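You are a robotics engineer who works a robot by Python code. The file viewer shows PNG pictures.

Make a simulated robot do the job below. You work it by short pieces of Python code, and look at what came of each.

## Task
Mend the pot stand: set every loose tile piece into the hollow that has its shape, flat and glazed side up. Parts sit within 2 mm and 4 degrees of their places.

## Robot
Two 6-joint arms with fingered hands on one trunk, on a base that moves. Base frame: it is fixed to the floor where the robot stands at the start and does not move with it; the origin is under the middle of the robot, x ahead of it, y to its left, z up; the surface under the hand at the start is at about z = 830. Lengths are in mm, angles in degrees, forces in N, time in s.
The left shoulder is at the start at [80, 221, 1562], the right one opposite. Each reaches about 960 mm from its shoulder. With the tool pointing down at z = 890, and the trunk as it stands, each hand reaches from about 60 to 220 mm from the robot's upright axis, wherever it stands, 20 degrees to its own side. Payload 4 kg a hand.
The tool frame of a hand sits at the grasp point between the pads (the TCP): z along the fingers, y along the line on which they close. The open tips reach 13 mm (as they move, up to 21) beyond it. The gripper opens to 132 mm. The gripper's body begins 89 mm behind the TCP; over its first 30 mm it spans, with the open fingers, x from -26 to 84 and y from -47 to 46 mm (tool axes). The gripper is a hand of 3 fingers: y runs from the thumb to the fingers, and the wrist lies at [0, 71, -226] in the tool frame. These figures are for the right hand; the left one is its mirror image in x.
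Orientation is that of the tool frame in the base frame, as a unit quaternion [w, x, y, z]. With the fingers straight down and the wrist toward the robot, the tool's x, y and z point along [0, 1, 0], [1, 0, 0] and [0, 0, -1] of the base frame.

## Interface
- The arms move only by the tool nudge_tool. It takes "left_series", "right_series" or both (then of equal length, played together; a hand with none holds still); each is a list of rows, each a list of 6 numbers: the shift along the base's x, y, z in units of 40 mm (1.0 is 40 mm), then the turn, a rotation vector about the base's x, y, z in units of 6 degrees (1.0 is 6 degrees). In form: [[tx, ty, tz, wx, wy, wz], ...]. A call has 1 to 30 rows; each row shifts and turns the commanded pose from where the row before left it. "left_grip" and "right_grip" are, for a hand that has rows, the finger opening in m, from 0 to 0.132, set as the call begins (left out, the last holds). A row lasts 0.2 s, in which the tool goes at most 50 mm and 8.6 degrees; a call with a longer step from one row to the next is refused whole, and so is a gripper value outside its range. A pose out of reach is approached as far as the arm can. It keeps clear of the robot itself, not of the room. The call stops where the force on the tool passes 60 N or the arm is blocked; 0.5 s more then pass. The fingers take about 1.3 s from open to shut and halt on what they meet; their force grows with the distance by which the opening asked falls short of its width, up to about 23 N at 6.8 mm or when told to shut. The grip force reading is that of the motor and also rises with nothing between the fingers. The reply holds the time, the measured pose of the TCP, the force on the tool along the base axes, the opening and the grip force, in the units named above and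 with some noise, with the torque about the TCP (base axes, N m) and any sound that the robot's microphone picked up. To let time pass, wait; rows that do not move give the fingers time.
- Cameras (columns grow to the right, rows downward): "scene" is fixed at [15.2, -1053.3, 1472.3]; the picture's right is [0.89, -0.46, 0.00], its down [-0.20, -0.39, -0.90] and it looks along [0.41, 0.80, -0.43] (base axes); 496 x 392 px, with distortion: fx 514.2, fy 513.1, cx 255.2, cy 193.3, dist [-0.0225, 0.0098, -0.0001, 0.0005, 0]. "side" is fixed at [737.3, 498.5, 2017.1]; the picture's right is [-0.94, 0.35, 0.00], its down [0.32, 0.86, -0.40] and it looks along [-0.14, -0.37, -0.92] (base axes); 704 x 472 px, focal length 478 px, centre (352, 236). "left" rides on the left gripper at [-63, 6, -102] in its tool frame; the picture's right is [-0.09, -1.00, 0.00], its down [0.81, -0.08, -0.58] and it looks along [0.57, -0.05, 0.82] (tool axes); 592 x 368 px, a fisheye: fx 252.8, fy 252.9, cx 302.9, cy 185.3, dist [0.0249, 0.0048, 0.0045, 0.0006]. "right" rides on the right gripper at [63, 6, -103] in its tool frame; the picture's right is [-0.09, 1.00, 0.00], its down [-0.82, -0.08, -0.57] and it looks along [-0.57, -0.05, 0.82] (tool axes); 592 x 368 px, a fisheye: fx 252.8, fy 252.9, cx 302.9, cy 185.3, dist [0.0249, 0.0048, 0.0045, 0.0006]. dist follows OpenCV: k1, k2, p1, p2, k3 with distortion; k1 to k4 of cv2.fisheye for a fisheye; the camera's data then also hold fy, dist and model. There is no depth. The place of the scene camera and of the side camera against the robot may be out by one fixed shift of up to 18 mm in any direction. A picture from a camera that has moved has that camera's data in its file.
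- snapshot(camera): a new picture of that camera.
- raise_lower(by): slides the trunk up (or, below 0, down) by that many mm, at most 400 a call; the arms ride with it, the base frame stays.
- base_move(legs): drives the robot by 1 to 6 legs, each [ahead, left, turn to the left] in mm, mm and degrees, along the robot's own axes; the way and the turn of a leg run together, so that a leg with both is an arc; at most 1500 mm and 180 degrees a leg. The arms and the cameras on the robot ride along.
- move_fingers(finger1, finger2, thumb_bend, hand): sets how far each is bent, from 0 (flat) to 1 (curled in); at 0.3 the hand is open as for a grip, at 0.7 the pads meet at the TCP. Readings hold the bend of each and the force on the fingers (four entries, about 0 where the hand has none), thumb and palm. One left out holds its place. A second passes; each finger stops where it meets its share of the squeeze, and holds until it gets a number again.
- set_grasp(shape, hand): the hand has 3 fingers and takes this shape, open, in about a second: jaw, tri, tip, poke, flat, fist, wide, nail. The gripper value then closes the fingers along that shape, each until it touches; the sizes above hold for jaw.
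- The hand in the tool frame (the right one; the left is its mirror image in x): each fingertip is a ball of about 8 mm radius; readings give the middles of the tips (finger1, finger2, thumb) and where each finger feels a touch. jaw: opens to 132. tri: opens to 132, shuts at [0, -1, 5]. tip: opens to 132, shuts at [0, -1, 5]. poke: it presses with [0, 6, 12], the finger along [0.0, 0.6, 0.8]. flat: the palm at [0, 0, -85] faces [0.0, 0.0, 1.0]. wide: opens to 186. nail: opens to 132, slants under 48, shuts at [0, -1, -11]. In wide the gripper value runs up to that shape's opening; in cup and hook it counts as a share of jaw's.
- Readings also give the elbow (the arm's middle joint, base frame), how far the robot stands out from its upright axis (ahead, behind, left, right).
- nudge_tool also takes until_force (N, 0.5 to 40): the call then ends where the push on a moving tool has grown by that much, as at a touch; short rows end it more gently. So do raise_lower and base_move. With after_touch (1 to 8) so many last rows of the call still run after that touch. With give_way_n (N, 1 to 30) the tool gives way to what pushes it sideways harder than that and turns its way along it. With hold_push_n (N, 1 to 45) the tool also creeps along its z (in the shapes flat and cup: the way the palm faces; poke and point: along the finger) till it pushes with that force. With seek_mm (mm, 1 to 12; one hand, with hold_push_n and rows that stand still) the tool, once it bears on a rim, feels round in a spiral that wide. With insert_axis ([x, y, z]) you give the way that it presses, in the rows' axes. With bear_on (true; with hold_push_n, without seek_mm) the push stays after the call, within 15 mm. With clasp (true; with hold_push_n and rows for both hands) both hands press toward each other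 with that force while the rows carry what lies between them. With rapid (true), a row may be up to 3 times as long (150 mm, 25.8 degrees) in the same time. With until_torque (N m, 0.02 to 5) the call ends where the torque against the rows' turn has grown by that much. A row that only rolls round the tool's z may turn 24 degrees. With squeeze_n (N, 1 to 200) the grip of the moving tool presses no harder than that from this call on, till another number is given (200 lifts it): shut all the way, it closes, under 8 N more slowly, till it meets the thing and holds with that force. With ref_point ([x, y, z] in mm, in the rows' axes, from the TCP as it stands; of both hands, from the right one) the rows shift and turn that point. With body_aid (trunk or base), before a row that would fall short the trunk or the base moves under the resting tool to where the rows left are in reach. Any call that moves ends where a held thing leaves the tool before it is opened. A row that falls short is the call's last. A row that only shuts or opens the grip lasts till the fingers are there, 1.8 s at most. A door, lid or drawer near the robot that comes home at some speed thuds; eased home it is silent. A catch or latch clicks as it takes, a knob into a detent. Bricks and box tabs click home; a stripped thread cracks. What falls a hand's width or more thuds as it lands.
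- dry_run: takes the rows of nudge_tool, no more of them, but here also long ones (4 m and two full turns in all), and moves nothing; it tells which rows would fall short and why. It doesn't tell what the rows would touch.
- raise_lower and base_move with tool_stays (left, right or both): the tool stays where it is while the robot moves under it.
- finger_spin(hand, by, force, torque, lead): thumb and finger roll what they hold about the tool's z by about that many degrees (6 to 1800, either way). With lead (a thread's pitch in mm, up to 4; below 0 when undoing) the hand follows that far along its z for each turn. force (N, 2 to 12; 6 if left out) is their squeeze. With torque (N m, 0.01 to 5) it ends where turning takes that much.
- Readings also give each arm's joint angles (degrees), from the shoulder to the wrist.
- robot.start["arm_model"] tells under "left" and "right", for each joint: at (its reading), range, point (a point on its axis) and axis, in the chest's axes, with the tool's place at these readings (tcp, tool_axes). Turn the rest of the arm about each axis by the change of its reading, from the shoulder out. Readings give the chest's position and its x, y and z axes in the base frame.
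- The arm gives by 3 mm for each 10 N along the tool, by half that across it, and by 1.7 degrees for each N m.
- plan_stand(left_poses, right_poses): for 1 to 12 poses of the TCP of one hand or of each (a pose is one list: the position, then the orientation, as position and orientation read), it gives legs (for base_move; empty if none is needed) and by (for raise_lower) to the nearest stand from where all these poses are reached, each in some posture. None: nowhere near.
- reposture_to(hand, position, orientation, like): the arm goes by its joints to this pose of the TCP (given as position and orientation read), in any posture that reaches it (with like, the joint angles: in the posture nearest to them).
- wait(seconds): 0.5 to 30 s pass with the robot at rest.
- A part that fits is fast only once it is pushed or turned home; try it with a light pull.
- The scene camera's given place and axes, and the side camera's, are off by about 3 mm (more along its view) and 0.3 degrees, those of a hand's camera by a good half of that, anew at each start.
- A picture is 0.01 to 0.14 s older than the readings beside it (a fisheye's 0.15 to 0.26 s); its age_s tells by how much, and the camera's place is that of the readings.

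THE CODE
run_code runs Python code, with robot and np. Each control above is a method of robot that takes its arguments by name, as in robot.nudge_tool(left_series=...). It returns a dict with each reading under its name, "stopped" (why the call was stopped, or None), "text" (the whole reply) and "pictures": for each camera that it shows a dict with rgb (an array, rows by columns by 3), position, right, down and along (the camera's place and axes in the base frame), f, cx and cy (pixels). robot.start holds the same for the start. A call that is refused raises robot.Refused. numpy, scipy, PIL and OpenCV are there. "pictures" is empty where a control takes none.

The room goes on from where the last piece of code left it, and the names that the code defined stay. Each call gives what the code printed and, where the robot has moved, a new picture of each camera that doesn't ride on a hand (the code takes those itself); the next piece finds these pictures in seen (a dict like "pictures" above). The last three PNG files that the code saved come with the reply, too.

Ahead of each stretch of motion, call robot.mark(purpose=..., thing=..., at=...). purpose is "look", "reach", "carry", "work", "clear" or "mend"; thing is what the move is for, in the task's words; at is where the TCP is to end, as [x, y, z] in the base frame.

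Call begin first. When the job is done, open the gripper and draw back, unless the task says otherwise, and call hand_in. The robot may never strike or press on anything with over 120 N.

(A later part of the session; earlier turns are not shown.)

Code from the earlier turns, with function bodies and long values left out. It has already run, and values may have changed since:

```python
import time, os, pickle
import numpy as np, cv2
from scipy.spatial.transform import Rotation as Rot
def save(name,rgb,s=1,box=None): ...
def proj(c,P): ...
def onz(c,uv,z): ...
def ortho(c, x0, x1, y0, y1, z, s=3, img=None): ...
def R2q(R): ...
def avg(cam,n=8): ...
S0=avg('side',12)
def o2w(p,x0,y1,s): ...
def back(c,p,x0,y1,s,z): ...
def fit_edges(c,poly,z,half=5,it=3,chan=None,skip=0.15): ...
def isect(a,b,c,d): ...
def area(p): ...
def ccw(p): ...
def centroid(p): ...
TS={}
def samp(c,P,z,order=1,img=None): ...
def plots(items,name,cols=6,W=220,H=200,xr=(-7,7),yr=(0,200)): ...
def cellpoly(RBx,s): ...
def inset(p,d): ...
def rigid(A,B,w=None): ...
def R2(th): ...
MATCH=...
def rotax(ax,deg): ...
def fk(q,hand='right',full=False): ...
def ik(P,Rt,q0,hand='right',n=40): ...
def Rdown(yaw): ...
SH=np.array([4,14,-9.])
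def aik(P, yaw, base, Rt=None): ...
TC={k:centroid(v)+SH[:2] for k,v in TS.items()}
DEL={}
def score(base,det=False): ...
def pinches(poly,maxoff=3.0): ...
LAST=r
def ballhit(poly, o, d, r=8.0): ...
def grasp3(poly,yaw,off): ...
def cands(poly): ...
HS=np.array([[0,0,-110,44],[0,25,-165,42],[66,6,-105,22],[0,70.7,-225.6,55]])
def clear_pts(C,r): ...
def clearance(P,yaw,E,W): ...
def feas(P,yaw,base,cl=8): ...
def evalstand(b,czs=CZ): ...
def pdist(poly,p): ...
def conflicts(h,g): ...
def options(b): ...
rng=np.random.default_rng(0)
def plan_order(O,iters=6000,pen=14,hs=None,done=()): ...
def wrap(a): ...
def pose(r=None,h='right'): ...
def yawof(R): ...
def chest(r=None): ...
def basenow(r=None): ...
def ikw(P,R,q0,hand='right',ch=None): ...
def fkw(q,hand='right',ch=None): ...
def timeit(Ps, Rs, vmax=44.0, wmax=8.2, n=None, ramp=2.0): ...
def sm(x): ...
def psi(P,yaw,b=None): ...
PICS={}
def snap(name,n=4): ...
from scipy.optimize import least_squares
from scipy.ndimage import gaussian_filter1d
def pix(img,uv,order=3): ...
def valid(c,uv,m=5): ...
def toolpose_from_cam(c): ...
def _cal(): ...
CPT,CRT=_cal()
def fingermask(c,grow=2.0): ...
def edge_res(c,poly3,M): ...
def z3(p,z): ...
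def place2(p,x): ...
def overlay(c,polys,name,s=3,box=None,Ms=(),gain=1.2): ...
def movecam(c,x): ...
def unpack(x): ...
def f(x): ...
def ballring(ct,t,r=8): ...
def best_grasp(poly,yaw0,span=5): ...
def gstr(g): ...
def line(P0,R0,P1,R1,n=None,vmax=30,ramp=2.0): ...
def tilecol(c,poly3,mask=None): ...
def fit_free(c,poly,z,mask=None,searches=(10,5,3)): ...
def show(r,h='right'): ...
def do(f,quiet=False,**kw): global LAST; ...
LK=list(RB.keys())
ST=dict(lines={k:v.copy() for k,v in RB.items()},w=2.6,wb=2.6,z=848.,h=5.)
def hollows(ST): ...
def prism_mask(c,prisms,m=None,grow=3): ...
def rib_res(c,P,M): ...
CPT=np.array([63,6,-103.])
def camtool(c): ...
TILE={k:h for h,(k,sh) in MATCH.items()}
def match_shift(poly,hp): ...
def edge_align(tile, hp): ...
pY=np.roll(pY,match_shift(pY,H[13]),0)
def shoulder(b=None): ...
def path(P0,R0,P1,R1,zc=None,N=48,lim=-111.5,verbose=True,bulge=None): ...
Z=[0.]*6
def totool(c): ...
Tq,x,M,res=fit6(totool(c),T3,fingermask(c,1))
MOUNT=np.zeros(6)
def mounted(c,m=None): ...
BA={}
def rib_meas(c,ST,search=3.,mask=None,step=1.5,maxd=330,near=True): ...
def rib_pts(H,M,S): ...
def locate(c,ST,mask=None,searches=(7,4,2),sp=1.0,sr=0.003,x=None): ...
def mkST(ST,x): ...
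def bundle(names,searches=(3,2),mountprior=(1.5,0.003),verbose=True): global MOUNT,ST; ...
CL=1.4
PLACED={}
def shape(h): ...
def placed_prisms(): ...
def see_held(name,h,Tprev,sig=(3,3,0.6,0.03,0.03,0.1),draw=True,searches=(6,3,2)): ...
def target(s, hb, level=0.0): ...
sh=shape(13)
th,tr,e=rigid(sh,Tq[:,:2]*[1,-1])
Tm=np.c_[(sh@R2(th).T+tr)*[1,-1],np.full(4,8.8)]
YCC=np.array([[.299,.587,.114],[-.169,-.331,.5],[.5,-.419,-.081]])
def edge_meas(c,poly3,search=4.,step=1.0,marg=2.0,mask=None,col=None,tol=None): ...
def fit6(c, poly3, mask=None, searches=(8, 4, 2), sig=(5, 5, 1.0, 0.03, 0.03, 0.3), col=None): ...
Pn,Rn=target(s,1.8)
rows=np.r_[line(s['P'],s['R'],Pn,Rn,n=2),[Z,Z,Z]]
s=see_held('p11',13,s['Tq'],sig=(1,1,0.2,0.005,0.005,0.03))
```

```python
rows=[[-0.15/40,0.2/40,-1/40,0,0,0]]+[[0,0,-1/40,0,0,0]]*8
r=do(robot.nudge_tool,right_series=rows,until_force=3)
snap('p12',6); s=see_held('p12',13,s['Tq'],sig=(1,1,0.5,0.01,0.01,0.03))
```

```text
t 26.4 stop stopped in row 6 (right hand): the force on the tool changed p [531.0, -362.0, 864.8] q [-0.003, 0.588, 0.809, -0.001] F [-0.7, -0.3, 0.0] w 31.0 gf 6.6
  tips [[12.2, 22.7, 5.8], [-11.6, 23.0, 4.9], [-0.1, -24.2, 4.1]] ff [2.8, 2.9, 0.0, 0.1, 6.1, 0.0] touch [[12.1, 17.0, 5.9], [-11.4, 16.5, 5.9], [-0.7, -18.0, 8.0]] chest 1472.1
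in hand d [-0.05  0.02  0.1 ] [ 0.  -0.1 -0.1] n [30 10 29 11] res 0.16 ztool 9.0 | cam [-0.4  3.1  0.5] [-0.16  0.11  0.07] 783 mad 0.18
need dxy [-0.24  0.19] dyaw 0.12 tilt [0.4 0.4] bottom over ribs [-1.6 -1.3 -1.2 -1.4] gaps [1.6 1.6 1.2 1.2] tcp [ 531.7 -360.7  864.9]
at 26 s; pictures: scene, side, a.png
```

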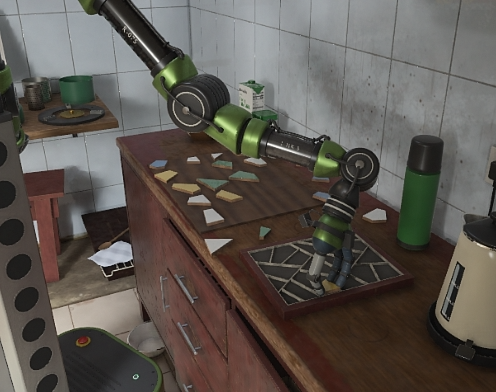

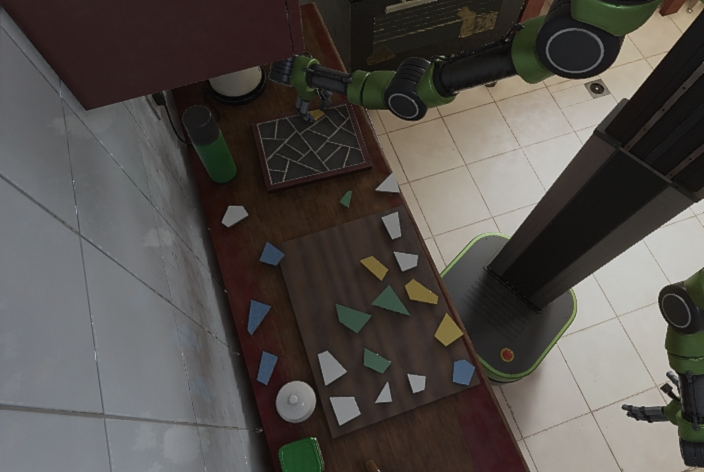

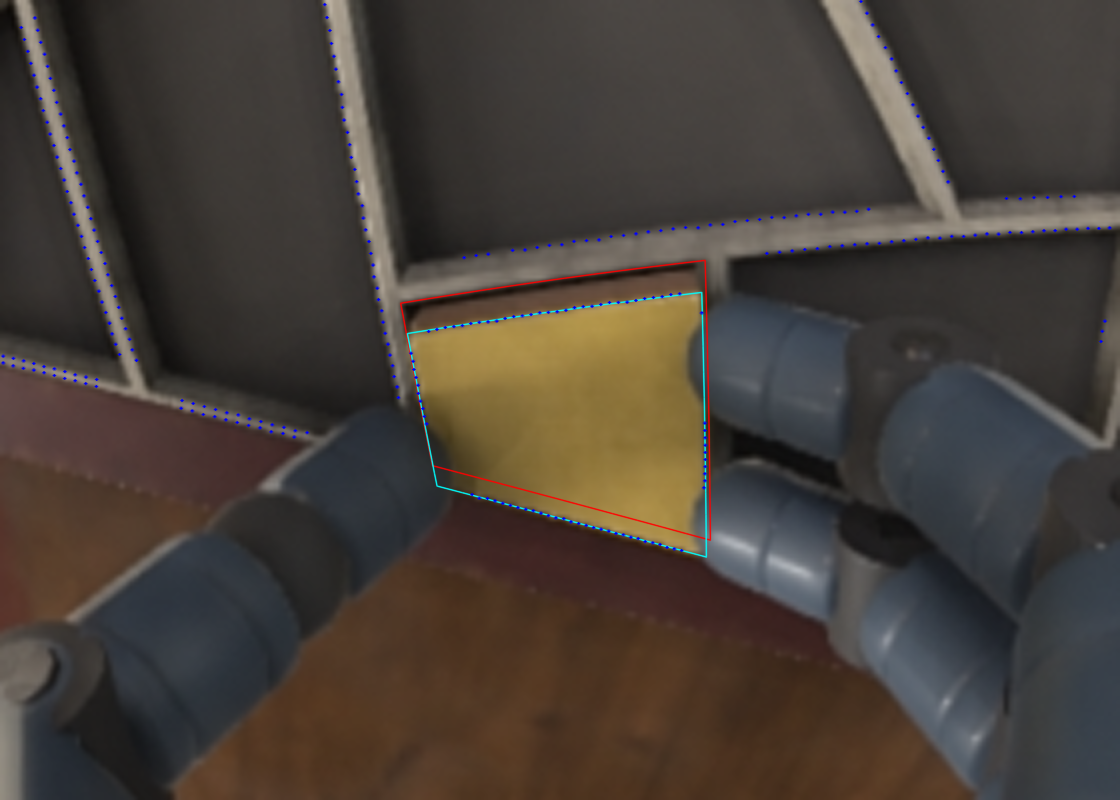

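```python
robot.mark(purpose='clear',thing='small yellow tile piece',at=[531,-361,870])
r=do(robot.nudge_tool,right_series=[Z,Z,[0,0,1/40,0,0,0],[0,0,2/40,0,0,0],Z,Z],right_grip=0.044)
snap('p13',6)
def see_placed(name,h,draw=True,searches=(6,3,2),start=None,sig=(3,3,2,0.06,0.06,0.1)):
    c=PICS[name]; cm=mounted(c); zt=ST['z']-ST['h']+8; sh=shape(h); T=z3(sh,zt)
    mask=prism_mask(cm,[(T+[0,0,1],z3(sh,ST['z']))]+placed_prisms(),fingermask(c))
    d,xc,Mr,rr=locate(cm,ST,mask,searches=searches); BA[name]=dict(mask=mask,x=xc,sp=0.6,sr=0.002)
    fm=fingermask(c,1)
    q,x,M,res=fit6(d,T if start is None else start,fm,searches=(5,3,2),sig=sig)
    q2,x2,M2,res2=fit6(d,T,fm,searches=(5,3,2),sig=(3,3,.01,1e-4,1e-4,0.1))
    print('H%d free: d'%h,x[:3].round(2),np.degrees(x[3:]).round(1),'res %.2f'%(1.48*np.median(abs(res))),'| flat: d',x2[:2].round(2),'yaw %.1f'%np.degrees(x2[5]),'res %.2f'%(1.48*np.median(abs(res2))),np.bincount(M2[:,0].astype(int),minlength=len(T)),'| ribs',len(Mr),'mad %.2f'%(1.48*np.median(abs(rr))))
    PLACED[h]=q2[:,:2]
    if draw:
        uv=proj(d,T.mean(0)); x0=int(np.clip(uv[0]-140,0,312)); y0=int(np.clip(uv[1]-105,0,168))
        overlay(d,[(z3(hollows(ST)[h],ST['z']),(255,0,0))],'a.png',4,(x0,y0,x0+280,y0+200),Ms=[M2])
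    return d
d=see_placed('p13',13)
```

```text
t 28.5 stop None p [531.2, -361.6, 867.7] q [-0.003, 0.588, 0.809, 0.0] F [0.0, -0.3, -0.2] w 44.4 gf 0.0
  tips [[11.9, 29.3, 5.0], [-12.8, 30.3, 4.9], [0.6, -31.1, 3.7]] ff [0.0, 0.0, 0.0, 0.0, 0.1, 0.0] touch None chest 1472.1
H13 free: d [ 0.57 -0.58  0.25] [-1.1  0.  -0.1] res 0.11 | flat: d [ 0.58 -0.71] yaw -0.1 res 0.28 [30 16 32 32] | ribs 770 mad 0.18
at 29 s; pictures: scene, side, a.png
```

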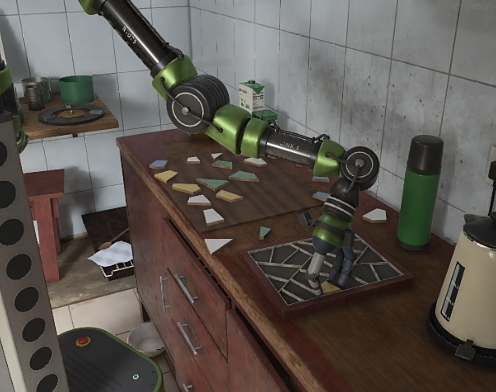

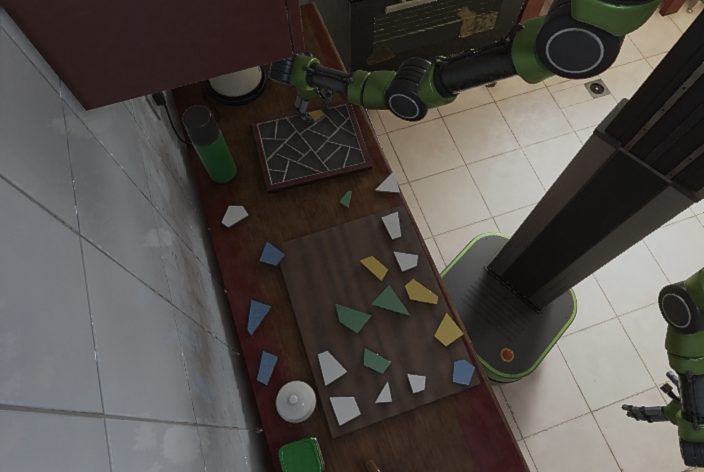

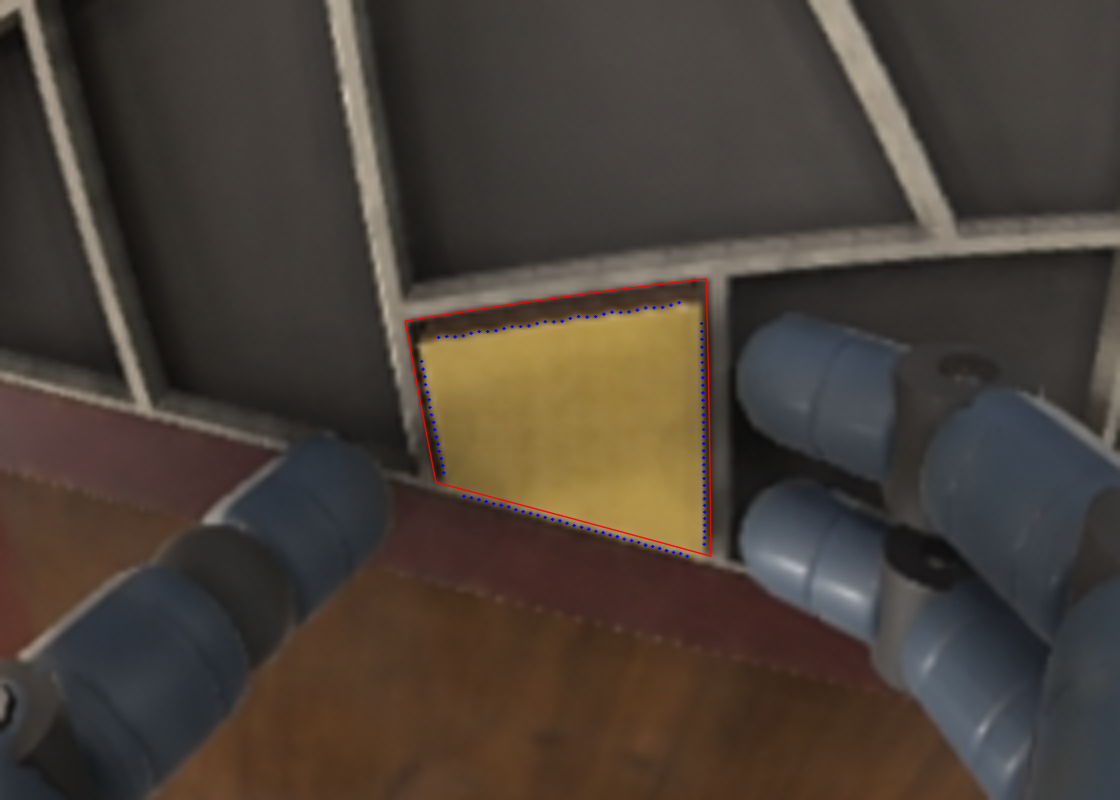

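```python
bundle(['r0','p1','p9','p10','p11','p12','p13'],searches=(2,2))
H=hollows(ST); HC={h:centroid(shape(h)) for h in H}
# improve the side camera with what the hand camera has measured
S1=avg('side',8)
known=[(z3(pY,844),z3(np.roll(TS['yS'],match_shift(TS['yS'],H[13]),0),838))]
for k,pk in (('wS','p6'),('yA','p6'),('yB','p6'),('wT','p3'),('gT','p2'),('gS','p1'),('wE','p1')):
    z=844 if k not in('gS','wE') else 841
    c=mounted(PICS[pk]) if pk!='p1' else movecam(mounted(PICS['p1']),BA['p1']['x']); sh=shape(TILE[k]); ts=np.roll(TS[k],match_shift(TS[k],sh),0); th,tr,e=rigid(sh,ts+SH[:2]+[1,2])
    q,x,M,res=fit6(c,z3(sh@R2(th).T+tr,z),fingermask(c),searches=(10,5,2),sig=(8,8,.01,1e-4,1e-4,.2)); print(k,x[:2].round(1),len(M),res.std().round(2)); known.append((q,z3(ts,838)))
ls=ST['lines']; cn=z3(np.array([isect(*ls[a],*ls[b]) for a,b in ('LT','TR','BL')]),ST['z'])
uvc=np.array([back(S0,p,330,480,1.4,838) for p in [(161,926),(547,958),(136,1229)]])
def f(x):
    c=movecam(S0,x); return np.r_[np.concatenate([(proj(c,a.mean(0))-proj(S0,b.mean(0))) for a,b in known]),(proj(c,cn)-uvc).ravel()*0.5,x[:3]/15*.3,x[3:]/0.006*.3]
s_=least_squares(f,np.zeros(6),x_scale=[1,1,1,.001,.001,.001],loss='soft_l1',f_scale=.4); XS=s_.x; print(XS.round(4),s_.fun[:22].round(1)); Sc=movecam(S1,XS)
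ZT={k:(841. if k in('gS','wE','w5','bC','bA','bB') else 844.) for k in TS}
TP={}
for k in TS:
    if k=='yS': continue
    sh=shape(TILE[k]); ts=np.roll(TS[k],match_shift(TS[k],sh),0); w=onz(Sc,proj(S0,z3(ts,838)),ZT[k])[:,:2]; th,tr,e=rigid(sh,w); TP[k]=sh@R2(th).T+tr
    TC[k]=centroid(TP[k]); DEL[TILE[k]]=-np.degrees(th)
print({k:TC[k].round(1).tolist() for k in TP})
print('wall',[onz(Sc,np.array(p)/2,833).round() for p in [(553,940),(430,500),(380,300)]])
save('a.png',ortho(Sc,760,1000,-350,520,833,1.5)*1.8)
```

```text
z 849.88 w 2.37 wb 0.98 h 5.93 mount [-0.46  0.06  0.01] [-0.02 -0.31 -0.04]
  r0 870 mad 0.19 [ 0.12 -0.13  0.1 ] [-0.09  0.   -0.02]
  p1 372 mad 0.27 [-0.09  0.39 -1.24] [-0.09 -0.16 -0.14]
  p9 498 mad 0.16 [ 0.04 -1.45  0.72] [-0.08 -0.04 -0.05]
  p10 487 mad 0.15 [-0.05  0.02 -0.69] [0.01 0.04 0.03]
  p11 484 mad 0.17 [ 0.99 -0.14 -0.27] [ 0.01 -0.09  0.03]
  p12 469 mad 0.16 [-0.3   1.54  0.86] [0.01 0.11 0.07]
  p13 457 mad 0.17 [-0.79  0.1  -0.51] [-0.02 -0.04 -0.03]
side pos sd [1.13686838e-13 0.00000000e+00 2.27373675e-13] noise 0.6907102
wS [-0.4 -1.8] 122 0.13
yA [ 1. -1.] 171 0.2
yB [0.6 0.6] 156 0.12
wT [-1.5 -0.6] 74 0.09
gT [-0.3  0.2] 177 0.08
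gS [-0.6 -0.9] 110 0.13
wE [ 2.5 -1.4] 191 0.14
[ 1.74790e+00  1.27922e+01 -8.59200e-01  1.40000e-03 -1.50000e-03
  1.60000e-03] [-0.5  0.2  0.  -0.2 -0.1  0.1 -0.1  0.   0.4  0.2  0.2  0.1  0.1 -0.5
 -0.8 -0.4 -0.2  0.2  0.9 -0.1  0.2  1. ]
{'bl5': [441.1, 459.9], 'wS': [552.9, 444.3], 'wT': [634.2, 443.6], 'wA': [732.0, 439.7], 'yA': [433.0, 358.3], 'gA': [627.2, 364.7], 'wB': [733.5, 340.5], 'bA': [876.1, 286.5], 'y5': [457.9, 245.7], 'gT': [537.9, 239.9], 'gB': [643.1, 245.9], 'wC': [457.6, 152.6], 'yB': [540.7, 141.0], 'bB': [863.4, 155.6], 'wD': [452.4, 45.6], 'bC': [783.9, 14.2], 'wE': [413.0, -73.8], 'gS': [541.7, -73.1], 'w5': [846.1, -132.5]}
wall [array([918., 509., 833.]), array([920., -53., 833.]), array([ 913., -385.,  833.])]
at 29 s; pictures: a.png
```

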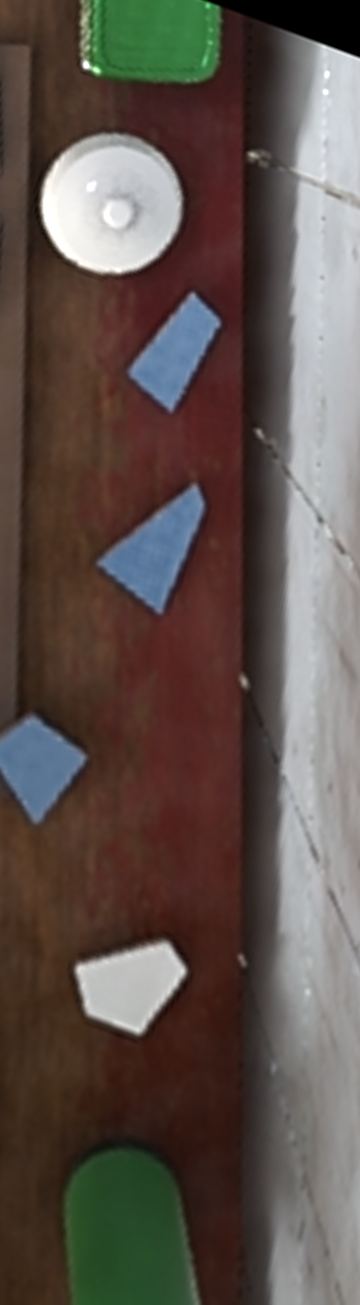

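```python
GC={h:cands(shape(h)) for h in H if h not in PLACED}
GY={h:np.array([g['yaw'] for g in GC[h]]) for h in GC}; GCst={h:np.array([g['cost'] for g in GC[h]]) for h in GC}
SHP={h:shape(h) for h in H}
def conflicts(h,g): return {j for j in SHP if j!=h and any(pdist(SHP[j],b)<4.0 for b in g['balls'])}
CF={h:[conflicts(h,g) for g in GC[h]] for h in GC}
CZ=[1290,1340,1390,1430,1472,1510,1550]
def feas(P,yaw,base,cl=8):
    P=np.asarray(P,float); q,ok,E,W=aik(P,yaw,base)
    return ok&(np.abs(q[...,0])<103)&(q[...,1]>-60)&(q[...,3]>24)&(q[...,3]<142)&(np.abs(q[...,4])<150)&(q[...,5]>-112)&(q[...,5]<-12)&(np.abs(q[...,6])<165)&((E[...,2]>960)|(E[...,0]<300))&(clearance(P,yaw,E,W)>cl)
def options(b):
    O={}
    for h in GC:
        if h in PLACED: continue
        k=MATCH[h][0]; O[h]=[]; cl=-15 if k=='bA' else 5
        for cz in CZ:
            f=feas([*TC[k],ZT[k]+8],GY[h]-DEL[h],(*b,cz),cl)&feas([*TC[k],ZT[k]+24],GY[h]-DEL[h],(*b,cz),cl)&feas([*HC[h],863],GY[h],(*b,cz))&feas([*HC[h],878],GY[h],(*b,cz))
            for i in np.nonzero(f&(GCst[h]<45))[0]:
                p0=psi(np.r_[TC[k],860],GY[h][i]-DEL[h],(*b,cz))[0]; p1=psi(np.r_[HC[h],860],GY[h][i],(*b,cz))[0]
                O[h].append((i,cz,p0,p1))
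    return O
def plan2(O,iters=8000,pen=7,cz0=None,psi0=None):
    hs=[h for h in O if O[h]]; red={}
    for h in hs:
        d={}
        for i,cz,p0,p1 in O[h]:
            key=(frozenset(CF[h][i]),cz,p0>0,p1>0); c=GCst[h][i]+(3 if p0*p1<0 else 0)
            if key not in d or c<d[key][0]: d[key]=(c,i)
        m=min(v[0] for v in d.values()); red[h]=[(key,v) for key,v in d.items() if v[0]<m+16]
    def cost(order,det=False):
        placed=set(PLACED); st={(cz0,psi0>0):(0,None)}
        for h in order:
            ns={}
            for (key,cz,s0,s1),(c,i) in red[h]:
                cf=key&placed; c2=c+(pen+2*len(cf) if cf else 0)
                b=min(((v[0]+(4+abs(cz-k[0])/60 if k[0]!=cz else 0)+(1.5 if k[1]!=s0 else 0),v[1]) for k,v in st.items()),key=lambda x:x[0])
                if (cz,s1) not in ns or b[0]+c2<ns[cz,s1][0]: ns[cz,s1]=(b[0]+c2,(b[1],(h,i,cz,set(cf))))
            st=ns; placed.add(h)
        b=min(st.values(),key=lambda x:x[0])
        if not det: return b[0]
        out=[]; x=b[1]
        while x: out.append(x[1]); x=x[0]
        return out[::-1]
    o=list(hs); c=cost(o); best=(c,o)
    for it in range(iters):
        T=3*(1-it/iters)+0.1; n=list(o); x=n.pop(rng.integers(len(n))); n.insert(rng.integers(len(n)+1),x); cn=cost(n)
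        if cn<c or rng.random()<np.exp((c-cn)/T):
            o,c=n,cn
            if c<best[0]: best=(c,o)
    return best[0],cost(best[1],True)
B3=tuple(LAST['robot x, y, heading']); O=options(B3); print({MATCH[h][0]:len(O[h]) for h in O})
t=time.time(); c_,PLAN=plan2(O,6000,cz0=1472,psi0=70); print(c_,time.time()-t)
def showplan(PLAN):
    for h,i,cz,cf in PLAN:
        g=GC[h][i]; o=[x for x in O[h] if x[0]==i and x[1]==cz][0]
        print(h,MATCH[h][0],'cost %d'%g['cost'],'pick %d place %d'%(wrap(g['yaw']-DEL[h]),g['yaw']),'psi %d %d'%o[2:],'w %d'%g['w'],'ang %d'%g['ang'],np.round(g['nang']),'com %.1f'%g['com'],cz,cf)
showplan(PLAN)
```

```text
{'wC': 22, 'y5': 36, 'bB': 14, 'gT': 11, 'wS': 120, 'bl5': 109, 'bA': 12, 'wD': 10, 'wE': 3, 'bC': 92, 'w5': 38, 'wA': 86, 'yB': 41, 'gS': 6, 'wT': 5, 'gB': 74, 'gA': 23, 'wB': 44, 'yA': 92}
468.5854083730619 10.365673303604126
15 gS cost 21 pick 143 place 14 psi 168 74 w 20 ang 13 [ 6.  6. 19.] com 3.4 1472 set()
1 wC cost 21 pick -178 place -94 psi 166 -49 w 46 ang 6 [58. 32.  1.] com 1.2 1550 set()
2 y5 cost 23 pick -42 place 44 psi -74 85 w 80 ang 10 [41. 28. 10.] com 1.3 1550 set()
8 wD cost 22 pick 163 place -166 psi 172 -123 w 37 ang 18 [ 2.  2. 20.] com 3.3 1550 set()
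20 yA cost 26 pick -57 place 38 psi -108 89 w 50 ang 17 [ 7.  7. 20.] com 3.0 1430 set()
3 bB cost 29 pick 134 place -158 psi 128 -120 w 38 ang 20 [ 6.  6. 23.] com 4.4 1430 set()
9 wE cost 24 pick -125 place 58 psi -88 96 w 53 ang 7 [64. 63. 10.] com 1.7 1430 set()
19 wB cost 10 pick 99 place 120 psi 73 165 w 67 ang 6 [2. 2. 9.] com 3.5 1430 set()
16 wT cost 26 pick 129 place -2 psi 89 54 w 21 ang 10 [40. 56.  3.] com -0.2 1510 set()
5 wS cost 16 pick -174 place -176 psi 139 -146 w 32 ang 5 [57. 35.  9.] com 2.6 1510 set()
4 gT cost 30 pick -116 place -84 psi -142 -51 w 52 ang 10 [53. 51. 11.] com -3.0 1510 set()
17 gB cost 14 pick -132 place 50 psi -152 100 w 45 ang 9 [ 4.  4. 12.] com 3.4 1510 {16, 2}
6 bl5 cost 12 pick 88 place -180 psi 30 -145 w 51 ang 2 [45. 31.  5.] com 1.9 1550 {4}
18 gA cost 4 pick -137 place 120 psi -170 163 w 35 ang 2 [1. 1. 2.] com 3.1 1550 {2, 19}
12 wA cost 3 pick -178 place -164 psi 147 -114 w 52 ang 2 [2. 2. 0.] com 3.4 1340 {13}
10 bC cost 15 pick -140 place 162 psi -133 -154 w 44 ang 10 [ 4.  4. 13.] com 3.3 1340 set()
14 yB cost 2 pick -153 place -160 psi -162 -103 w 32 ang 2 [0. 0. 2.] com 3.3 1340 {20, 15}
11 w5 cost 13 pick -145 place 88 psi -126 132 w 64 ang 3 [34. 20.  3.] com 3.0 1340 {8, 9}
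7 bA cost 9 pick 140 place -146 psi 124 -107 w 31 ang 7 [ 0.  0. 11.] com 3.5 1340 {8, 6}
at 29 s; pictures: none, as the robot has not moved
```

```python
INTR=np.zeros(6)  # cx, cy, f scale, k1, edge bias px, frame dz
def mounted(c,m=None,I=None):
    m=MOUNT if m is None else m; I=INTR if I is None else I
    P,R=camtool(c); d=movecam(c,np.r_[R@m[:3],R@m[3:]]); return intr(d,I)
def intr(c,I=None):
    I=INTR if I is None else I; d=dict(c); d['cx']=302.9+I[0]; d['cy']=185.3+I[1]; d['f']=252.8*(1+I[2]); d['fy']=252.9*(1+I[2]); d['dist']=np.array([0.0249+I[3],0.0048,0.0045,0.0006]); d['eb']=I[4]; return d
def totool(c):
    d=intr(c); d['position']=CPT.copy(); d['right'],d['down'],d['along']=CRT; return d
def rib_res(c,P,M): return ((proj(c,P)-M[:,3:5])*M[:,5:7]).sum(1)+c.get('eb',0)
_rp=rib_pts
def rib_pts(H,M,S):
    P=_rp(H,M,S); P[:,2]+=S.get('fz',0)*(M[:,8]==2); return P
def bundle(names,searches=(2,2),mountprior=(1.5,0.003),verbose=True,ip=(1.0,1.0,0.004,0.004,0.3,1.0)):
    global ST,MOUNT,INTR
    for s in searches:
        Ms={n:rib_meas(movecam(mounted(PICS[n]),BA[n]['x']),ST,s,BA[n]['mask'],step=2.5) for n in names}
        nl=4+2*len(LK); ng=nl+12; S0_=ST
        x=np.r_[ST['z'],ST['w'],ST['wb'],ST['h'],np.zeros(2*len(LK)),MOUNT,INTR,np.concatenate([BA[n]['x'] for n in names])]
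        def one(n,S,H,m,I,xi):
            M=Ms[n]; return np.r_[rib_res(movecam(mounted(PICS[n],m,I),xi),rib_pts(H,M,S),M)*np.clip(M[:,7]/1.5,.3,1)*BA[n].get('w',1),xi[:3]/BA[n]['sp']*.5,xi[3:]/BA[n]['sr']*.5]
        def f(x):
            S=mkST(S0_,x); I=x[nl+6:ng]; S['fz']=I[5]; H=hollows(S); m=x[nl:nl+6]; r=[one(n,S,H,m,I,x[ng+6*j:ng+6+6*j]) for j,n in enumerate(names)]
            ls=S['lines']; dT,dR,dB,dL=[(ls[k][1]-ls[k][0])/np.linalg.norm(ls[k][1]-ls[k][0]) for k in 'TRBL']
            return r+[np.r_[np.array([dT@dR,dR@dB,dB@dL])*2000,m[:3]/mountprior[0]*.5,m[3:]/mountprior[1]*.5,x[4:nl]*0.03,I/np.array(ip)*.5]]
        sc=np.r_[np.ones(nl),[1,1,1,.005,.005,.005],[1,1,.005,.005,1,1],np.tile([1,1,1,.005,.005,.005],len(names))]*0.01
        for it in range(3):
            r=f(x); off=np.r_[0,np.cumsum([len(a) for a in r])]; r0=np.concatenate(r)
            if it==0:
                J=np.zeros((len(r0),len(x)))
                for k in range(ng): y=x.copy(); y[k]+=sc[k]; J[:,k]=(np.concatenate(f(y))-r0)/sc[k]
                for k in range(6):
                    y=x.copy(); y[ng+k::6]+=sc[ng+k]; dr=(np.concatenate(f(y))-r0)/sc[ng+k]
                    for j in range(len(names)): J[off[j]:off[j+1],ng+6*j+k]=dr[off[j]:off[j+1]]
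            w=1/(1+(r0/(0.15*s+0.05))**2)
            for j in range(len(names)): w[off[j+1]-6:off[j+1]]=1
            w[off[-2]:]=1
            x=x-np.linalg.solve((J*w[:,None]).T@J,(J*w[:,None]).T@r0)
        ST=mkST(S0_,x); MOUNT=x[nl:nl+6]; INTR=x[nl+6:ng]; ST['fz']=INTR[5]
        for j,n in enumerate(names): BA[n]['x']=x[ng+6*j:ng+6+6*j]
    H=hollows(ST); print('z %.2f w %.2f wb %.2f h %.2f'%(ST['z'],ST['w'],ST['wb'],ST['h']),'mount',MOUNT[:3].round(2),np.degrees(MOUNT[3:]).round(2),'intr',INTR.round(4))
    if verbose:
      for n in names:
        M=Ms[n]; e=rib_res(movecam(mounted(PICS[n]),BA[n]['x']),rib_pts(H,M,ST),M); print(' ',n,len(M),'mad %.2f'%(1.48*np.median(np.abs(e))),BA[n]['x'][:3].round(2),np.degrees(BA[n]['x'][3:]).round(2))
for n in ('p9','p10','p11','p12','p13'): BA[n]['w']=0.55; BA[n]['sp']=0.9
BA['r0']['sp']=0.9
bundle(['r0','p1','p9','p10','p11','p12','p13'],searches=(2,2,2))
ims=[]
for n in ('r0','p12'):
    d=movecam(mounted(PICS[n]),BA[n]['x']); M=rib_meas(d,ST,2,BA[n]['mask'],step=4); e=rib_res(d,rib_pts(hollows(ST),M,ST),M); im=overlay(d,[],None,2,(100,0,592,230),gain=0.8)
    for m,ee in zip(M,e):
        q=(m[3:5]-[100,0]+.5)*2; q2=q-m[5:7]*ee*30; cv2.line(im,tuple(q.astype(int)),tuple(q2.astype(int)),[(255,255,0),(0,255,255),(255,0,255)][int(m[8])],1,cv2.LINE_AA)
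    ims.append(im)
save('a.png',np.vstack(ims))
```

```text
z 849.64 w 2.27 wb 1.35 h 5.83 mount [-0.22  0.    0.  ] [-0.02 -0.13 -0.01] intr [-1.449e-01 -7.797e-01 -3.000e-04  1.400e-03  1.309e-01 -6.483e-01]
  r0 868 mad 0.18 [ 0.02 -0.18  0.53] [-0.07 -0.06 -0.04]
  p1 370 mad 0.17 [ 0.01  0.16 -1.3 ] [ 0.01 -0.04 -0.09]
  p9 497 mad 0.17 [ 0.09 -1.5   0.73] [-0.05 -0.01 -0.04]
  p10 493 mad 0.16 [-0.06  0.06 -0.73] [0.01 0.04 0.03]
  p11 486 mad 0.18 [ 1.04 -0.12 -0.3 ] [ 0.02 -0.06  0.03]
  p12 469 mad 0.18 [-0.33  1.58  0.8 ] [0.01 0.11 0.06]
  p13 462 mad 0.17 [-0.76  0.09 -0.55] [ 0.   -0.02 -0.02]
at 29 s; pictures: a.png
```

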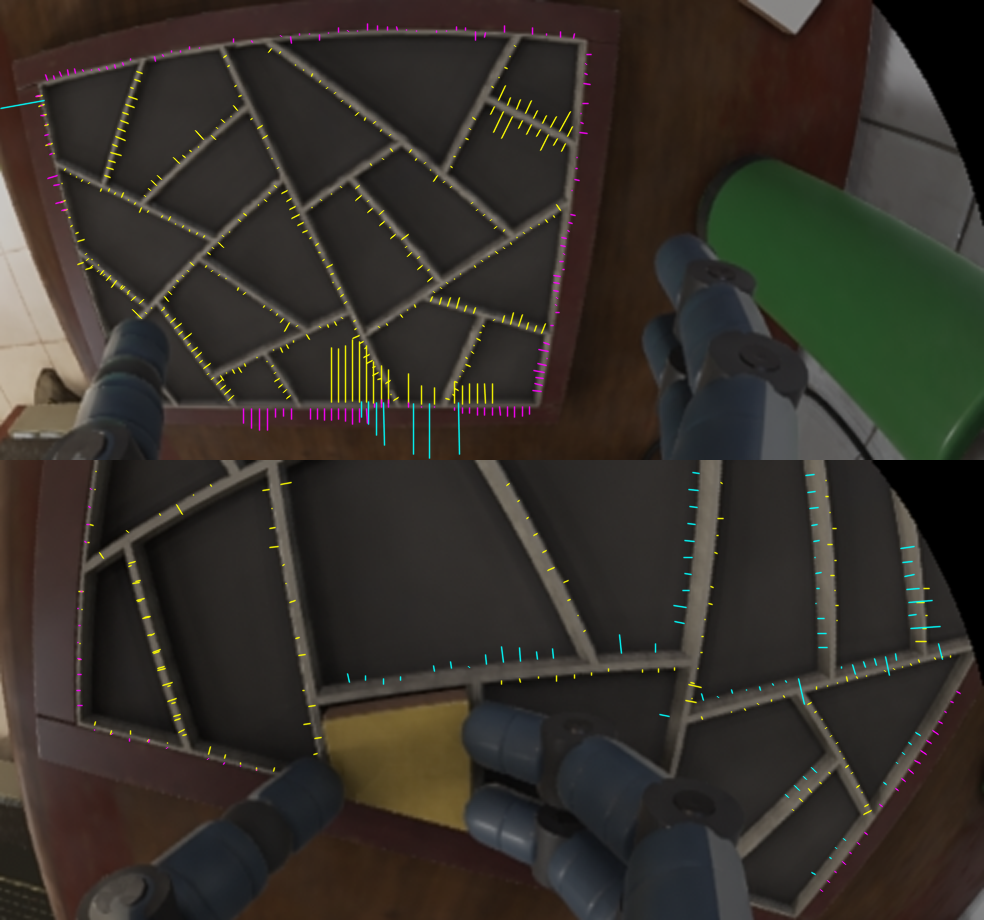

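```python
def shape(h): return inset(hollows(ST)[h],2.72-ST['w']/2)
d=see_placed('p13',13,draw=False)
c=totool(PICS['p6']); sh=shape(13); th,tr,e=rigid(sh,Tm[:,:2]*[1,-1]); q,x,M,res=fit6(c,np.c_[(sh@R2(th).T+tr)*[1,-1],np.full(4,8.2)],fingermask(c,1),sig=(5,5,3,0.02,0.02,0.3)); print('tile top in tool frame at touch',q.mean(0))
def path(P0,R0,P1,R1,zc=None,N=40,lim=-111.5,verbose=True,bulge=None,span=50,vert=0.0):
    P0=np.array(P0,float); P1=np.array(P1,float); y0,y1=yawof(R0),yawof(R1)
    p0,a0=psi(P0,y0); p1,a1=psi(P1,y1); y1u=y0+(p1+a1)-(p0+a0)
    t0=Rot.from_matrix(Rdown(y0).T@R0).as_rotvec(); t1=Rot.from_matrix(Rdown(y1).T@R1).as_rotvec()
    s=np.linspace(0,1,N+1)
    if zc is None: u=s; z=P0[2]+(P1[2]-P0[2])*s
    else:
        zc=max(zc,min(P0[2],P1[2])); a=0.10 if zc-P0[2]>30 else 0.0; b=0.12
        u=sm((s-a)/(1-a-b))
        z=P0[2]+(zc-P0[2])*np.sin(np.clip(s/0.28,0,1)*np.pi/2)+(P1[2]-zc)*(1-np.cos(np.clip((s-0.70)/0.30,0,1)*np.pi/2))
    Ps0=np.c_[P0[0]+(P1[0]-P0[0])*u,P0[1]+(P1[1]-P0[1])*u,z]
    Rs0=[Rdown(y0+(y1u-y0)*x)@Rot.from_rotvec(t0+(t1-t0)*x).as_matrix() for x in u]
    S=shoulder(); mid=(P0[:2]+P1[:2])/2-S; bd=np.r_[mid/np.linalg.norm(mid),0]; best=None; dist=np.linalg.norm(P1[:2]-P0[:2]); qs=np.array(LAST['right_joint angles'])
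    for bl in ([0,50,100,150,-50,-100] if bulge is None else [bulge]):
        if abs(bl)>0.3*dist+20: continue
        Ps=Ps0+bl*(4*u*(1-u))[:,None]*bd; Rs=Rs0
        q=qs.copy(); need=np.zeros(N+1); axs=[]
        for i in range(N+1):
            az=np.radians(psi(Ps[i],0.)[1]); ax=np.array([np.sin(az),-np.cos(az),0]); axs.append(ax)
            for tl in np.arange(0,46,2.):
                qq,e=ikw(Ps[i],rotax(ax,tl)@Rs[i],q)
                if (e<2e-3 and qq[5]>=lim and qq[3]>18) or u[i]<0.01 or u[i]>0.99: break
            need[i]=tl
            if e<2e-3 and qq[3]>14: q=qq
        tilt=np.zeros(N+1)
        for i in np.nonzero(need)[0]:
            w=np.where(u<=u[i],sm(1-(u[i]-u)/max(min(u[i],0.45),1e-6)),sm(1-(u-u[i])/max(min(1-u[i],0.45),1e-6))); tilt=np.maximum(tilt,need[i]*w)
        Rs=[rotax(axs[i],tilt[i])@Rs[i] for i in range(N+1)]
        Ps=Ps.copy(); Ps[:,2]+=np.maximum(0,span*np.sin(np.radians(tilt))-np.maximum(Ps[:,2]-882,0))
        q=qs.copy(); Q=[]; cl=[]; er=0
        for i in range(N+1):
            q,e=ikw(Ps[i],Rs[i],q); Q.append(q); er=max(er,e)
            cl.append(min(min(clear_pts(Ps[i]+Rs[i]@x[:3],x[3]) for x in HS),min(clear_pts(Ps[i]+Rs[i]@np.array([0,sg*span,-10.]),16) for sg in (1,-1))))
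        Q=np.array(Q); cost=tilt.max()+abs(bl)*0.07+3*max(0,min(25,cl[0],cl[-1])-min(cl))+er*1e3+5*max(0,np.abs(Q[:,6]).max()-168)
        txt='path yaw %.0f->%.0f bulge %d tilt %.0f err %.3f clear %.0f Jmin %s Jmax %s'%(y0,y1u,bl,tilt.max(),er,min(cl),Q.min(0).round(),Q.max(0).round())
        if verbose>1: print('   ',txt)
        if best is None or cost<best[0]: best=(cost,Ps,Rs,txt,min(cl))
        if cost<4: break
    if verbose: print(best[3])
    return best[1],best[2]
NAMES={'wC':'white four-sided tile piece','y5':'yellow five-sided tile piece','bB':'blue wedge tile piece','gT':'green triangle tile piece','wS':'small white tile piece','bl5':'blue five-sided tile piece','bA':'long blue tile piece','wD':'long white tile piece','wE':'white triangle tile piece','bC':'blue four-sided tile piece','w5':'white five-sided tile piece','wA':'big white tile piece','yB':'long yellow tile piece','gS':'small green tile piece','wT':'small white triangle tile piece','gB':'big green tile piece','gA':'green four-sided tile piece','wB':'tapered white tile piece','yA':'big yellow tile piece'}
def now(): return camtool(mounted(PICS[CUR['pic']])) if CUR.get('t')==LAST['t'] else pose()
CUR={}; NP=[14]
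def look(n=4):
    name='p%d'%NP[0]; NP[0]+=1; snap(name,n); CUR['pic']=name; CUR['t']=LAST['t']; return name
def grasp_world(h,g,poly):
    th,tr,e=rigid(shape(h),poly); R=Rdown(g['yaw']+np.degrees(th)); return R2(th)@g['mid']+tr+0.6*R[:2,1],R
def play(rows,**kw):
    rows=np.array(rows,float); parts=[rows] if len(rows)<=30 else [rows[:len(rows)//2],rows[len(rows)//2:]]
    for p in parts:
        dr=robot.dry_run(right_series=p.tolist())['text']
        if 'every row is in reach' not in dr: print(dr); raise RuntimeError('out of reach')
        r=do(robot.nudge_tool,right_series=p.tolist(),**kw)
        if r['stopped']: raise RuntimeError('stopped')
    return r
def fit_rows(Ps,Rs,tail=2):
    rows=timeit(Ps,Rs)
    if len(rows)+tail>30: rows=timeit(Ps,Rs,vmax=48,wmax=8.5,ramp=1.3)
    return np.r_[rows,np.zeros((tail,6))]
J={}
def plan_reach(h,i,margin=8,hover=20):
    k=MATCH[h][0]; g=dict(GC[h][i]) if not isinstance(i,dict) else i
    g=best_grasp(shape(h),g['yaw'],span=1.0) or g
    J.clear(); J.update(h=h,k=k,g=g,open=g['w']+2*margin); print(k,gstr(g))
    xy,R=grasp_world(h,g,TP[k]); J['hover']=(np.r_[xy,ZT[k]+8.3+hover],R)
    return J['hover']
P1,R1_=plan_reach(15,PLAN[0][1]); CUR.update(pic='p13',t=LAST['t'])
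P0,Rr0=now(); Ps,Rs=path(P0,Rr0,P1,R1_,zc=895,verbose=2); rows=fit_rows(Ps,Rs); print(rows.round(2)); print(robot.dry_run(right_series=rows.tolist())['text'])
```

```text
H13 free: d [ 0.69 -1.04 -0.39] [-2.   0.3 -0.3] res 0.13 | flat: d [ 0.6 -0.9] yaw -0.4 res 0.29 [30 16 32 32] | ribs 775 mad 0.18
tile top in tool frame at touch [ 2.97590013 -0.36139659  8.74579158]
gS yaw 14.0 off 0.0 w 21.5 ang 14 ds -2.3 emar 10.6 com 4.6 nang [ 6.  6. 19.] edges [3, 3, 1] mid [ 450.4 -346.3]
    path yaw 18->143 bulge 0 tilt 0 err 0.000 clear 99 Jmin [  48.  -12.    0.   45.  -41. -100. -163.] Jmax [ 73.  35.   0. 111. -11. -57. -64.]
path yaw 18->143 bulge 0 tilt 0 err 0.000 clear 99 Jmin [  48.  -12.    0.   45.  -41. -100. -163.] Jmax [ 73.  35.   0. 111. -11. -57. -64.]
[[ 0.    0.11  0.24  0.   -0.    0.33]
 [ 0.01  0.37  0.24  0.   -0.    1.06]
 [ 0.02  0.46  0.14  0.   -0.    1.32]
 [ 0.02  0.46  0.06  0.   -0.    1.32]
 [ 0.02  0.46  0.01  0.   -0.    1.32]
 [ 0.02  0.46  0.    0.   -0.    1.32]
 [ 0.02  0.46  0.    0.   -0.    1.32]
 [ 0.02  0.46  0.    0.   -0.    1.32]
 [ 0.02  0.46  0.    0.   -0.    1.32]
 [ 0.02  0.46  0.    0.   -0.    1.32]
 [ 0.02  0.46  0.    0.   -0.    1.32]
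 [ 0.02  0.46  0.    0.   -0.    1.32]
 [ 0.02  0.46  0.    0.    0.    1.32]
 [ 0.02  0.46  0.    0.    0.    1.32]
 [ 0.02  0.46  0.    0.    0.    1.32]
 [ 0.02  0.46 -0.04  0.    0.    1.32]
 [ 0.01  0.33 -0.28  0.    0.    0.96]
 [ 0.    0.   -0.32  0.    0.    0.  ]
 [ 0.    0.    0.    0.    0.    0.  ]
 [ 0.    0.    0.    0.    0.    0.  ]]
every row is in reach
right fingertips at the last pose, as now bent (base frame): [[511.0, -65.0, 865.0], [524.0, -46.0, 865.0], [566.0, -92.0, 866.0]]
at 29 s; pictures: scene, side
```

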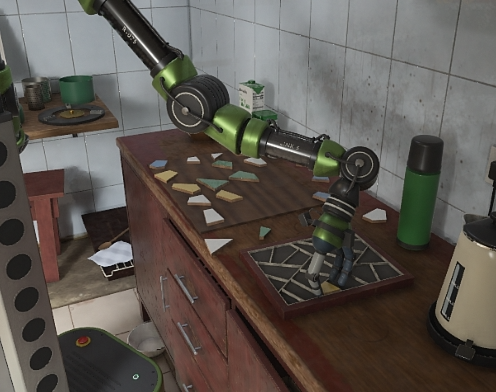

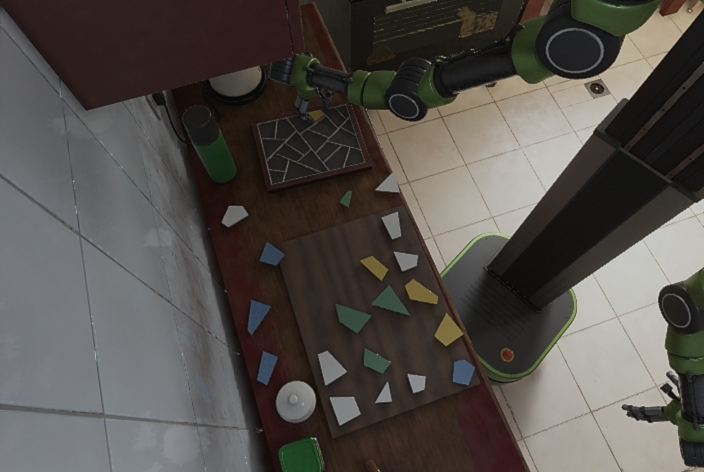

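```python
def plan_reach(h,yaw,span=7,margin=8,hover=18):
    k=MATCH[h][0]; g=best_grasp(shape(h),yaw,span=span)
    J.clear(); J.update(h=h,k=k,g=g,open=g['w']+2*margin); print(k,gstr(g))
    xy,R=grasp_world(h,g,TP[k]); J['hover']=(np.r_[xy,ZT[k]+8.3+hover],R)
    return J['hover']
def check_j(cz=None):
    b=basenow(); b=b if cz is None else (*b[:3],cz); P,R=J['hover']; g=J['g']
    for nm,p,y in (('hover',P,yawof(R)),('pick',P-[0,0,18],yawof(R)),('over',np.r_[g['mid'],878],g['yaw']),('place',np.r_[g['mid'],864],g['yaw'])):
        q,ok,E,W=aik(p,y,b); print(' ',nm,ok,q.round(),'clear %.0f'%clearance(p,y,E,W))
def see_tile(name,draw=True,searches=(10,5,2)):
    k=J['k']; c=mounted(PICS[name]); fm=fingermask(c,1)
    q,x,M,res=fit6(c,z3(TP[k],ZT[k]),fm,searches=searches,sig=(8,8,1.5,.004,.004,.2))
    print('tile',k,'d',x[:3].round(1),'yaw %.1f'%np.degrees(x[5]),np.bincount(M[:,0].astype(int),minlength=len(q)),'mad %.2f'%(1.48*np.median(abs(res))))
    Pt,Rt=camtool(c); J['Tq']=(q-Pt)@Rt; J['q']=q; TP[k]=q[:,:2]
    if draw:
        uv=proj(c,q.mean(0)); x0=int(np.clip(uv[0]-140,0,312)); y0=int(np.clip(uv[1]-105,0,168)); overlay(c,[(q,(0,255,255))],'a.png',3,(x0,y0,x0+280,y0+200),Ms=[M])
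    return q,1.48*np.median(abs(res))
def reach(zc=895,**kw):
    P1,R1_=J['hover']; robot.mark(purpose='reach',thing=NAMES[J['k']],at=(P1-[0,0,18]).round().tolist())
    P0,Rr0=now(); Ps,Rs=path(P0,Rr0,P1,R1_,zc=zc,span=J['open']/2+16,**kw); play(fit_rows(Ps,Rs),right_grip=round(J['open']/1000,4))
    return see_tile(look())
plan_reach(15,12); check_j(); reach()
```

```text
gS yaw 14.0 off 0.0 w 21.5 ang 14 ds -2.3 emar 10.6 com 4.6 nang [ 6.  6. 19.] edges [3, 3, 1] mid [ 450.4 -346.3]
  hover True [  48.  -12.    0.  108.  -11.  -57. -163.] clear 271
  pick True [  48.  -12.    0.  105.  -11.  -54. -162.] clear 271
  over True [  79.   22.    0.   68.  -38. -105.  -72.] clear 154
  place True [  79.   22.    0.   66.  -37. -103.  -71.] clear 153
path yaw 18->143 bulge 0 tilt 0 err 0.000 clear 99 Jmin [  48.  -12.    0.   45.  -41. -100. -163.] Jmax [ 73.  35.   0. 111. -11. -57. -64.]
t 33.3 stop None p [541.6, -74.2, 869.8] q [-0.002, -0.449, 0.893, 0.002] F [0.3, 0.4, 0.7] w 37.8 gf 0.1
  tips [[12.3, 26.3, 5.0], [-11.3, 26.6, 5.0], [-0.3, -26.8, 3.6]] ff [0.0, 0.0, 0.1, 0.0, 0.0, 0.0] touch None chest 1472.2
tile gS d [-0.3 -1.5 -3.5] yaw -0.1 [ 5 35 24 46] mad 0.16
at 33 s; pictures: scene, side, a.png
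```

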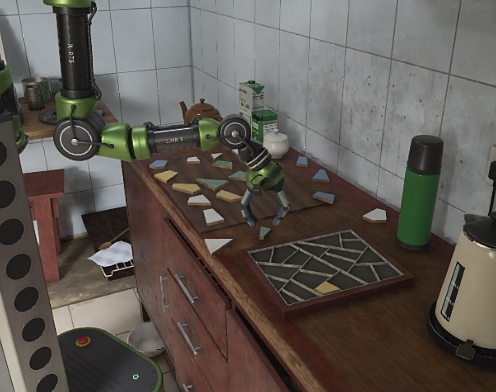

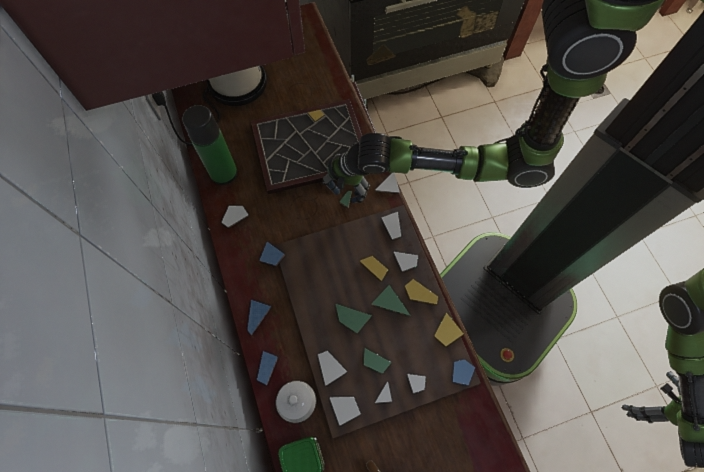

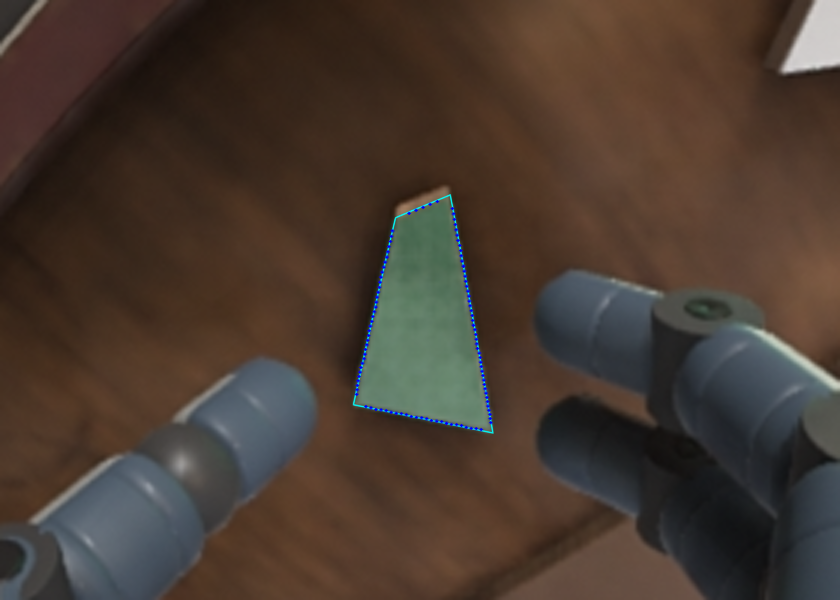

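```python
for k in ZT:
    if ZT[k]==841: ZT[k]=838.
ZT0=8.7
def descend_rows(P0,R0,P1,R1,slow=1.5,extra=5):
    # sideways part first, then slower and slower down; P1 is where the touch is expected
    D=P0[2]-P1[2]-slow; zs=[]; 
    if D>0.3:
        n=max(1,int(np.ceil(D/4.0))); w=np.ones(n)
        if n>=3: w[0]=0.75; w[-1]=0.6
        zs=list(D*w/w.sum())
    zs+=[1.0]*int(np.ceil(min(slow,P0[2]-P1[2])+extra)); rows=np.zeros((len(zs),6)); rows[:,2]=-np.array(zs)/40
    m=int(np.clip(np.ceil(D/4.0)-1,1,3)); rows[:m,:2]=(P1-P0)[:2]/40/m; rows[:m,3:]=np.degrees(Rot.from_matrix(R1@R0.T).as_rotvec())/6/m
    return rows
def grab(lift=0.5,sq=6,close=True):
    xy,R=grasp_world(J['h'],J['g'],J['q'][:,:2]); P0,Rr0=now(); P1=np.r_[xy,J['q'][:,2].mean()+ZT0]
    r=do(robot.nudge_tool,right_series=descend_rows(P0,Rr0,P1,R).tolist(),until_force=3.5)
    print('expected touch z %.1f'%P1[2])
    if not r['stopped']: raise RuntimeError('no touch')
    name=look(); c=totool(PICS[name]); q=J['q']; Tq=(q-P1)@R
    Tq,x,M,res=fit6(c,Tq,fingermask(c,1),sig=(4,4,2,.008,.008,.1)); print('at touch d',x[:3].round(1),np.degrees(x[3:]).round(1),'z %.2f'%Tq[:,2].mean(),'mad %.2f'%(1.48*np.median(abs(res)))); J['Tq']=Tq; J['ztouch']=Tq[:,2].mean()
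    if abs(Tq[:,2].mean()-ZT0)>2.2 or np.hypot(*x[:2])>4: overlay(c,[Tq],'a.png',3,(160,50,450,260),Ms=[M]); raise RuntimeError('check the touch')
    if close: shut(lift,sq)
def shut(lift=0.5,sq=6):
    r=do(robot.nudge_tool,right_series=[[0,0,lift/40,0,0,0]]+[Z]*4,right_grip=0.0,squeeze_n=sq)
    name=look(); c=totool(PICS[name]); Tq=J['Tq']+[0,0,lift]
    Tq,x,M,res=fit6(c,Tq,fingermask(c,1),searches=(12,6,3,2),sig=(5,5,.7,.015,.015,.2)); print('held d',x[:3].round(1),np.degrees(x[3:]).round(1),'z %.2f'%Tq[:,2].mean(),np.bincount(M[:,0].astype(int)),'mad %.2f'%(1.48*np.median(abs(res)))); J['Tq']=Tq
    overlay(c,[(Tq,(0,255,255))],'a.png',3,(160,50,450,260),Ms=[M])
grab()
```

```text
t 36.2 stop stopped in row 12 (right hand): the force on the tool change p [542.9, -73.8, 845.7] q [-0.002, -0.449, 0.893, 0.001] F [-0.1, -0.1, 2.5] w 35.8 gf 0.1
  tips [[12.2, 27.0, 6.7], [-11.6, 26.2, 6.6], [-0.3, -26.8, 3.6]] ff [0.8, 0.6, 0.0, 0.1, 1.0, 0.1] touch [[10.0, 26.3, 15.6], [-12.8, 25.9, 15.2], [-2.3, -29.4, 15.0]] chest 1472.2
expected touch z 846.2
at touch d [ 0.2  1.4 -1. ] [-0.  -0.1  0. ] z 7.65 mad 0.12
t 37.8 stop None p [542.7, -74.2, 843.6] q [-0.002, -0.449, 0.893, 0.002] F [0.0, -0.2, 1.9] w 17.5 gf 5.9
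  tips [[12.3, 16.2, 5.7], [-11.7, 17.3, 5.4], [-0.1, -18.0, 3.7]] ff [2.8, 4.6, 0.0, 0.0, 6.8, 0.1] touch [[11.0, 9.1, 5.8], [-12.5, 12.1, 6.9], [-1.9, -12.9, 5.0]] chest 1472.2
held d [ 0.2 -1.6 -0.2] [-0.  -0.2  1.2] z 7.98 [ 5 21 24 17] mad 0.16
at 38 s; pictures: scene, side, a.png
```

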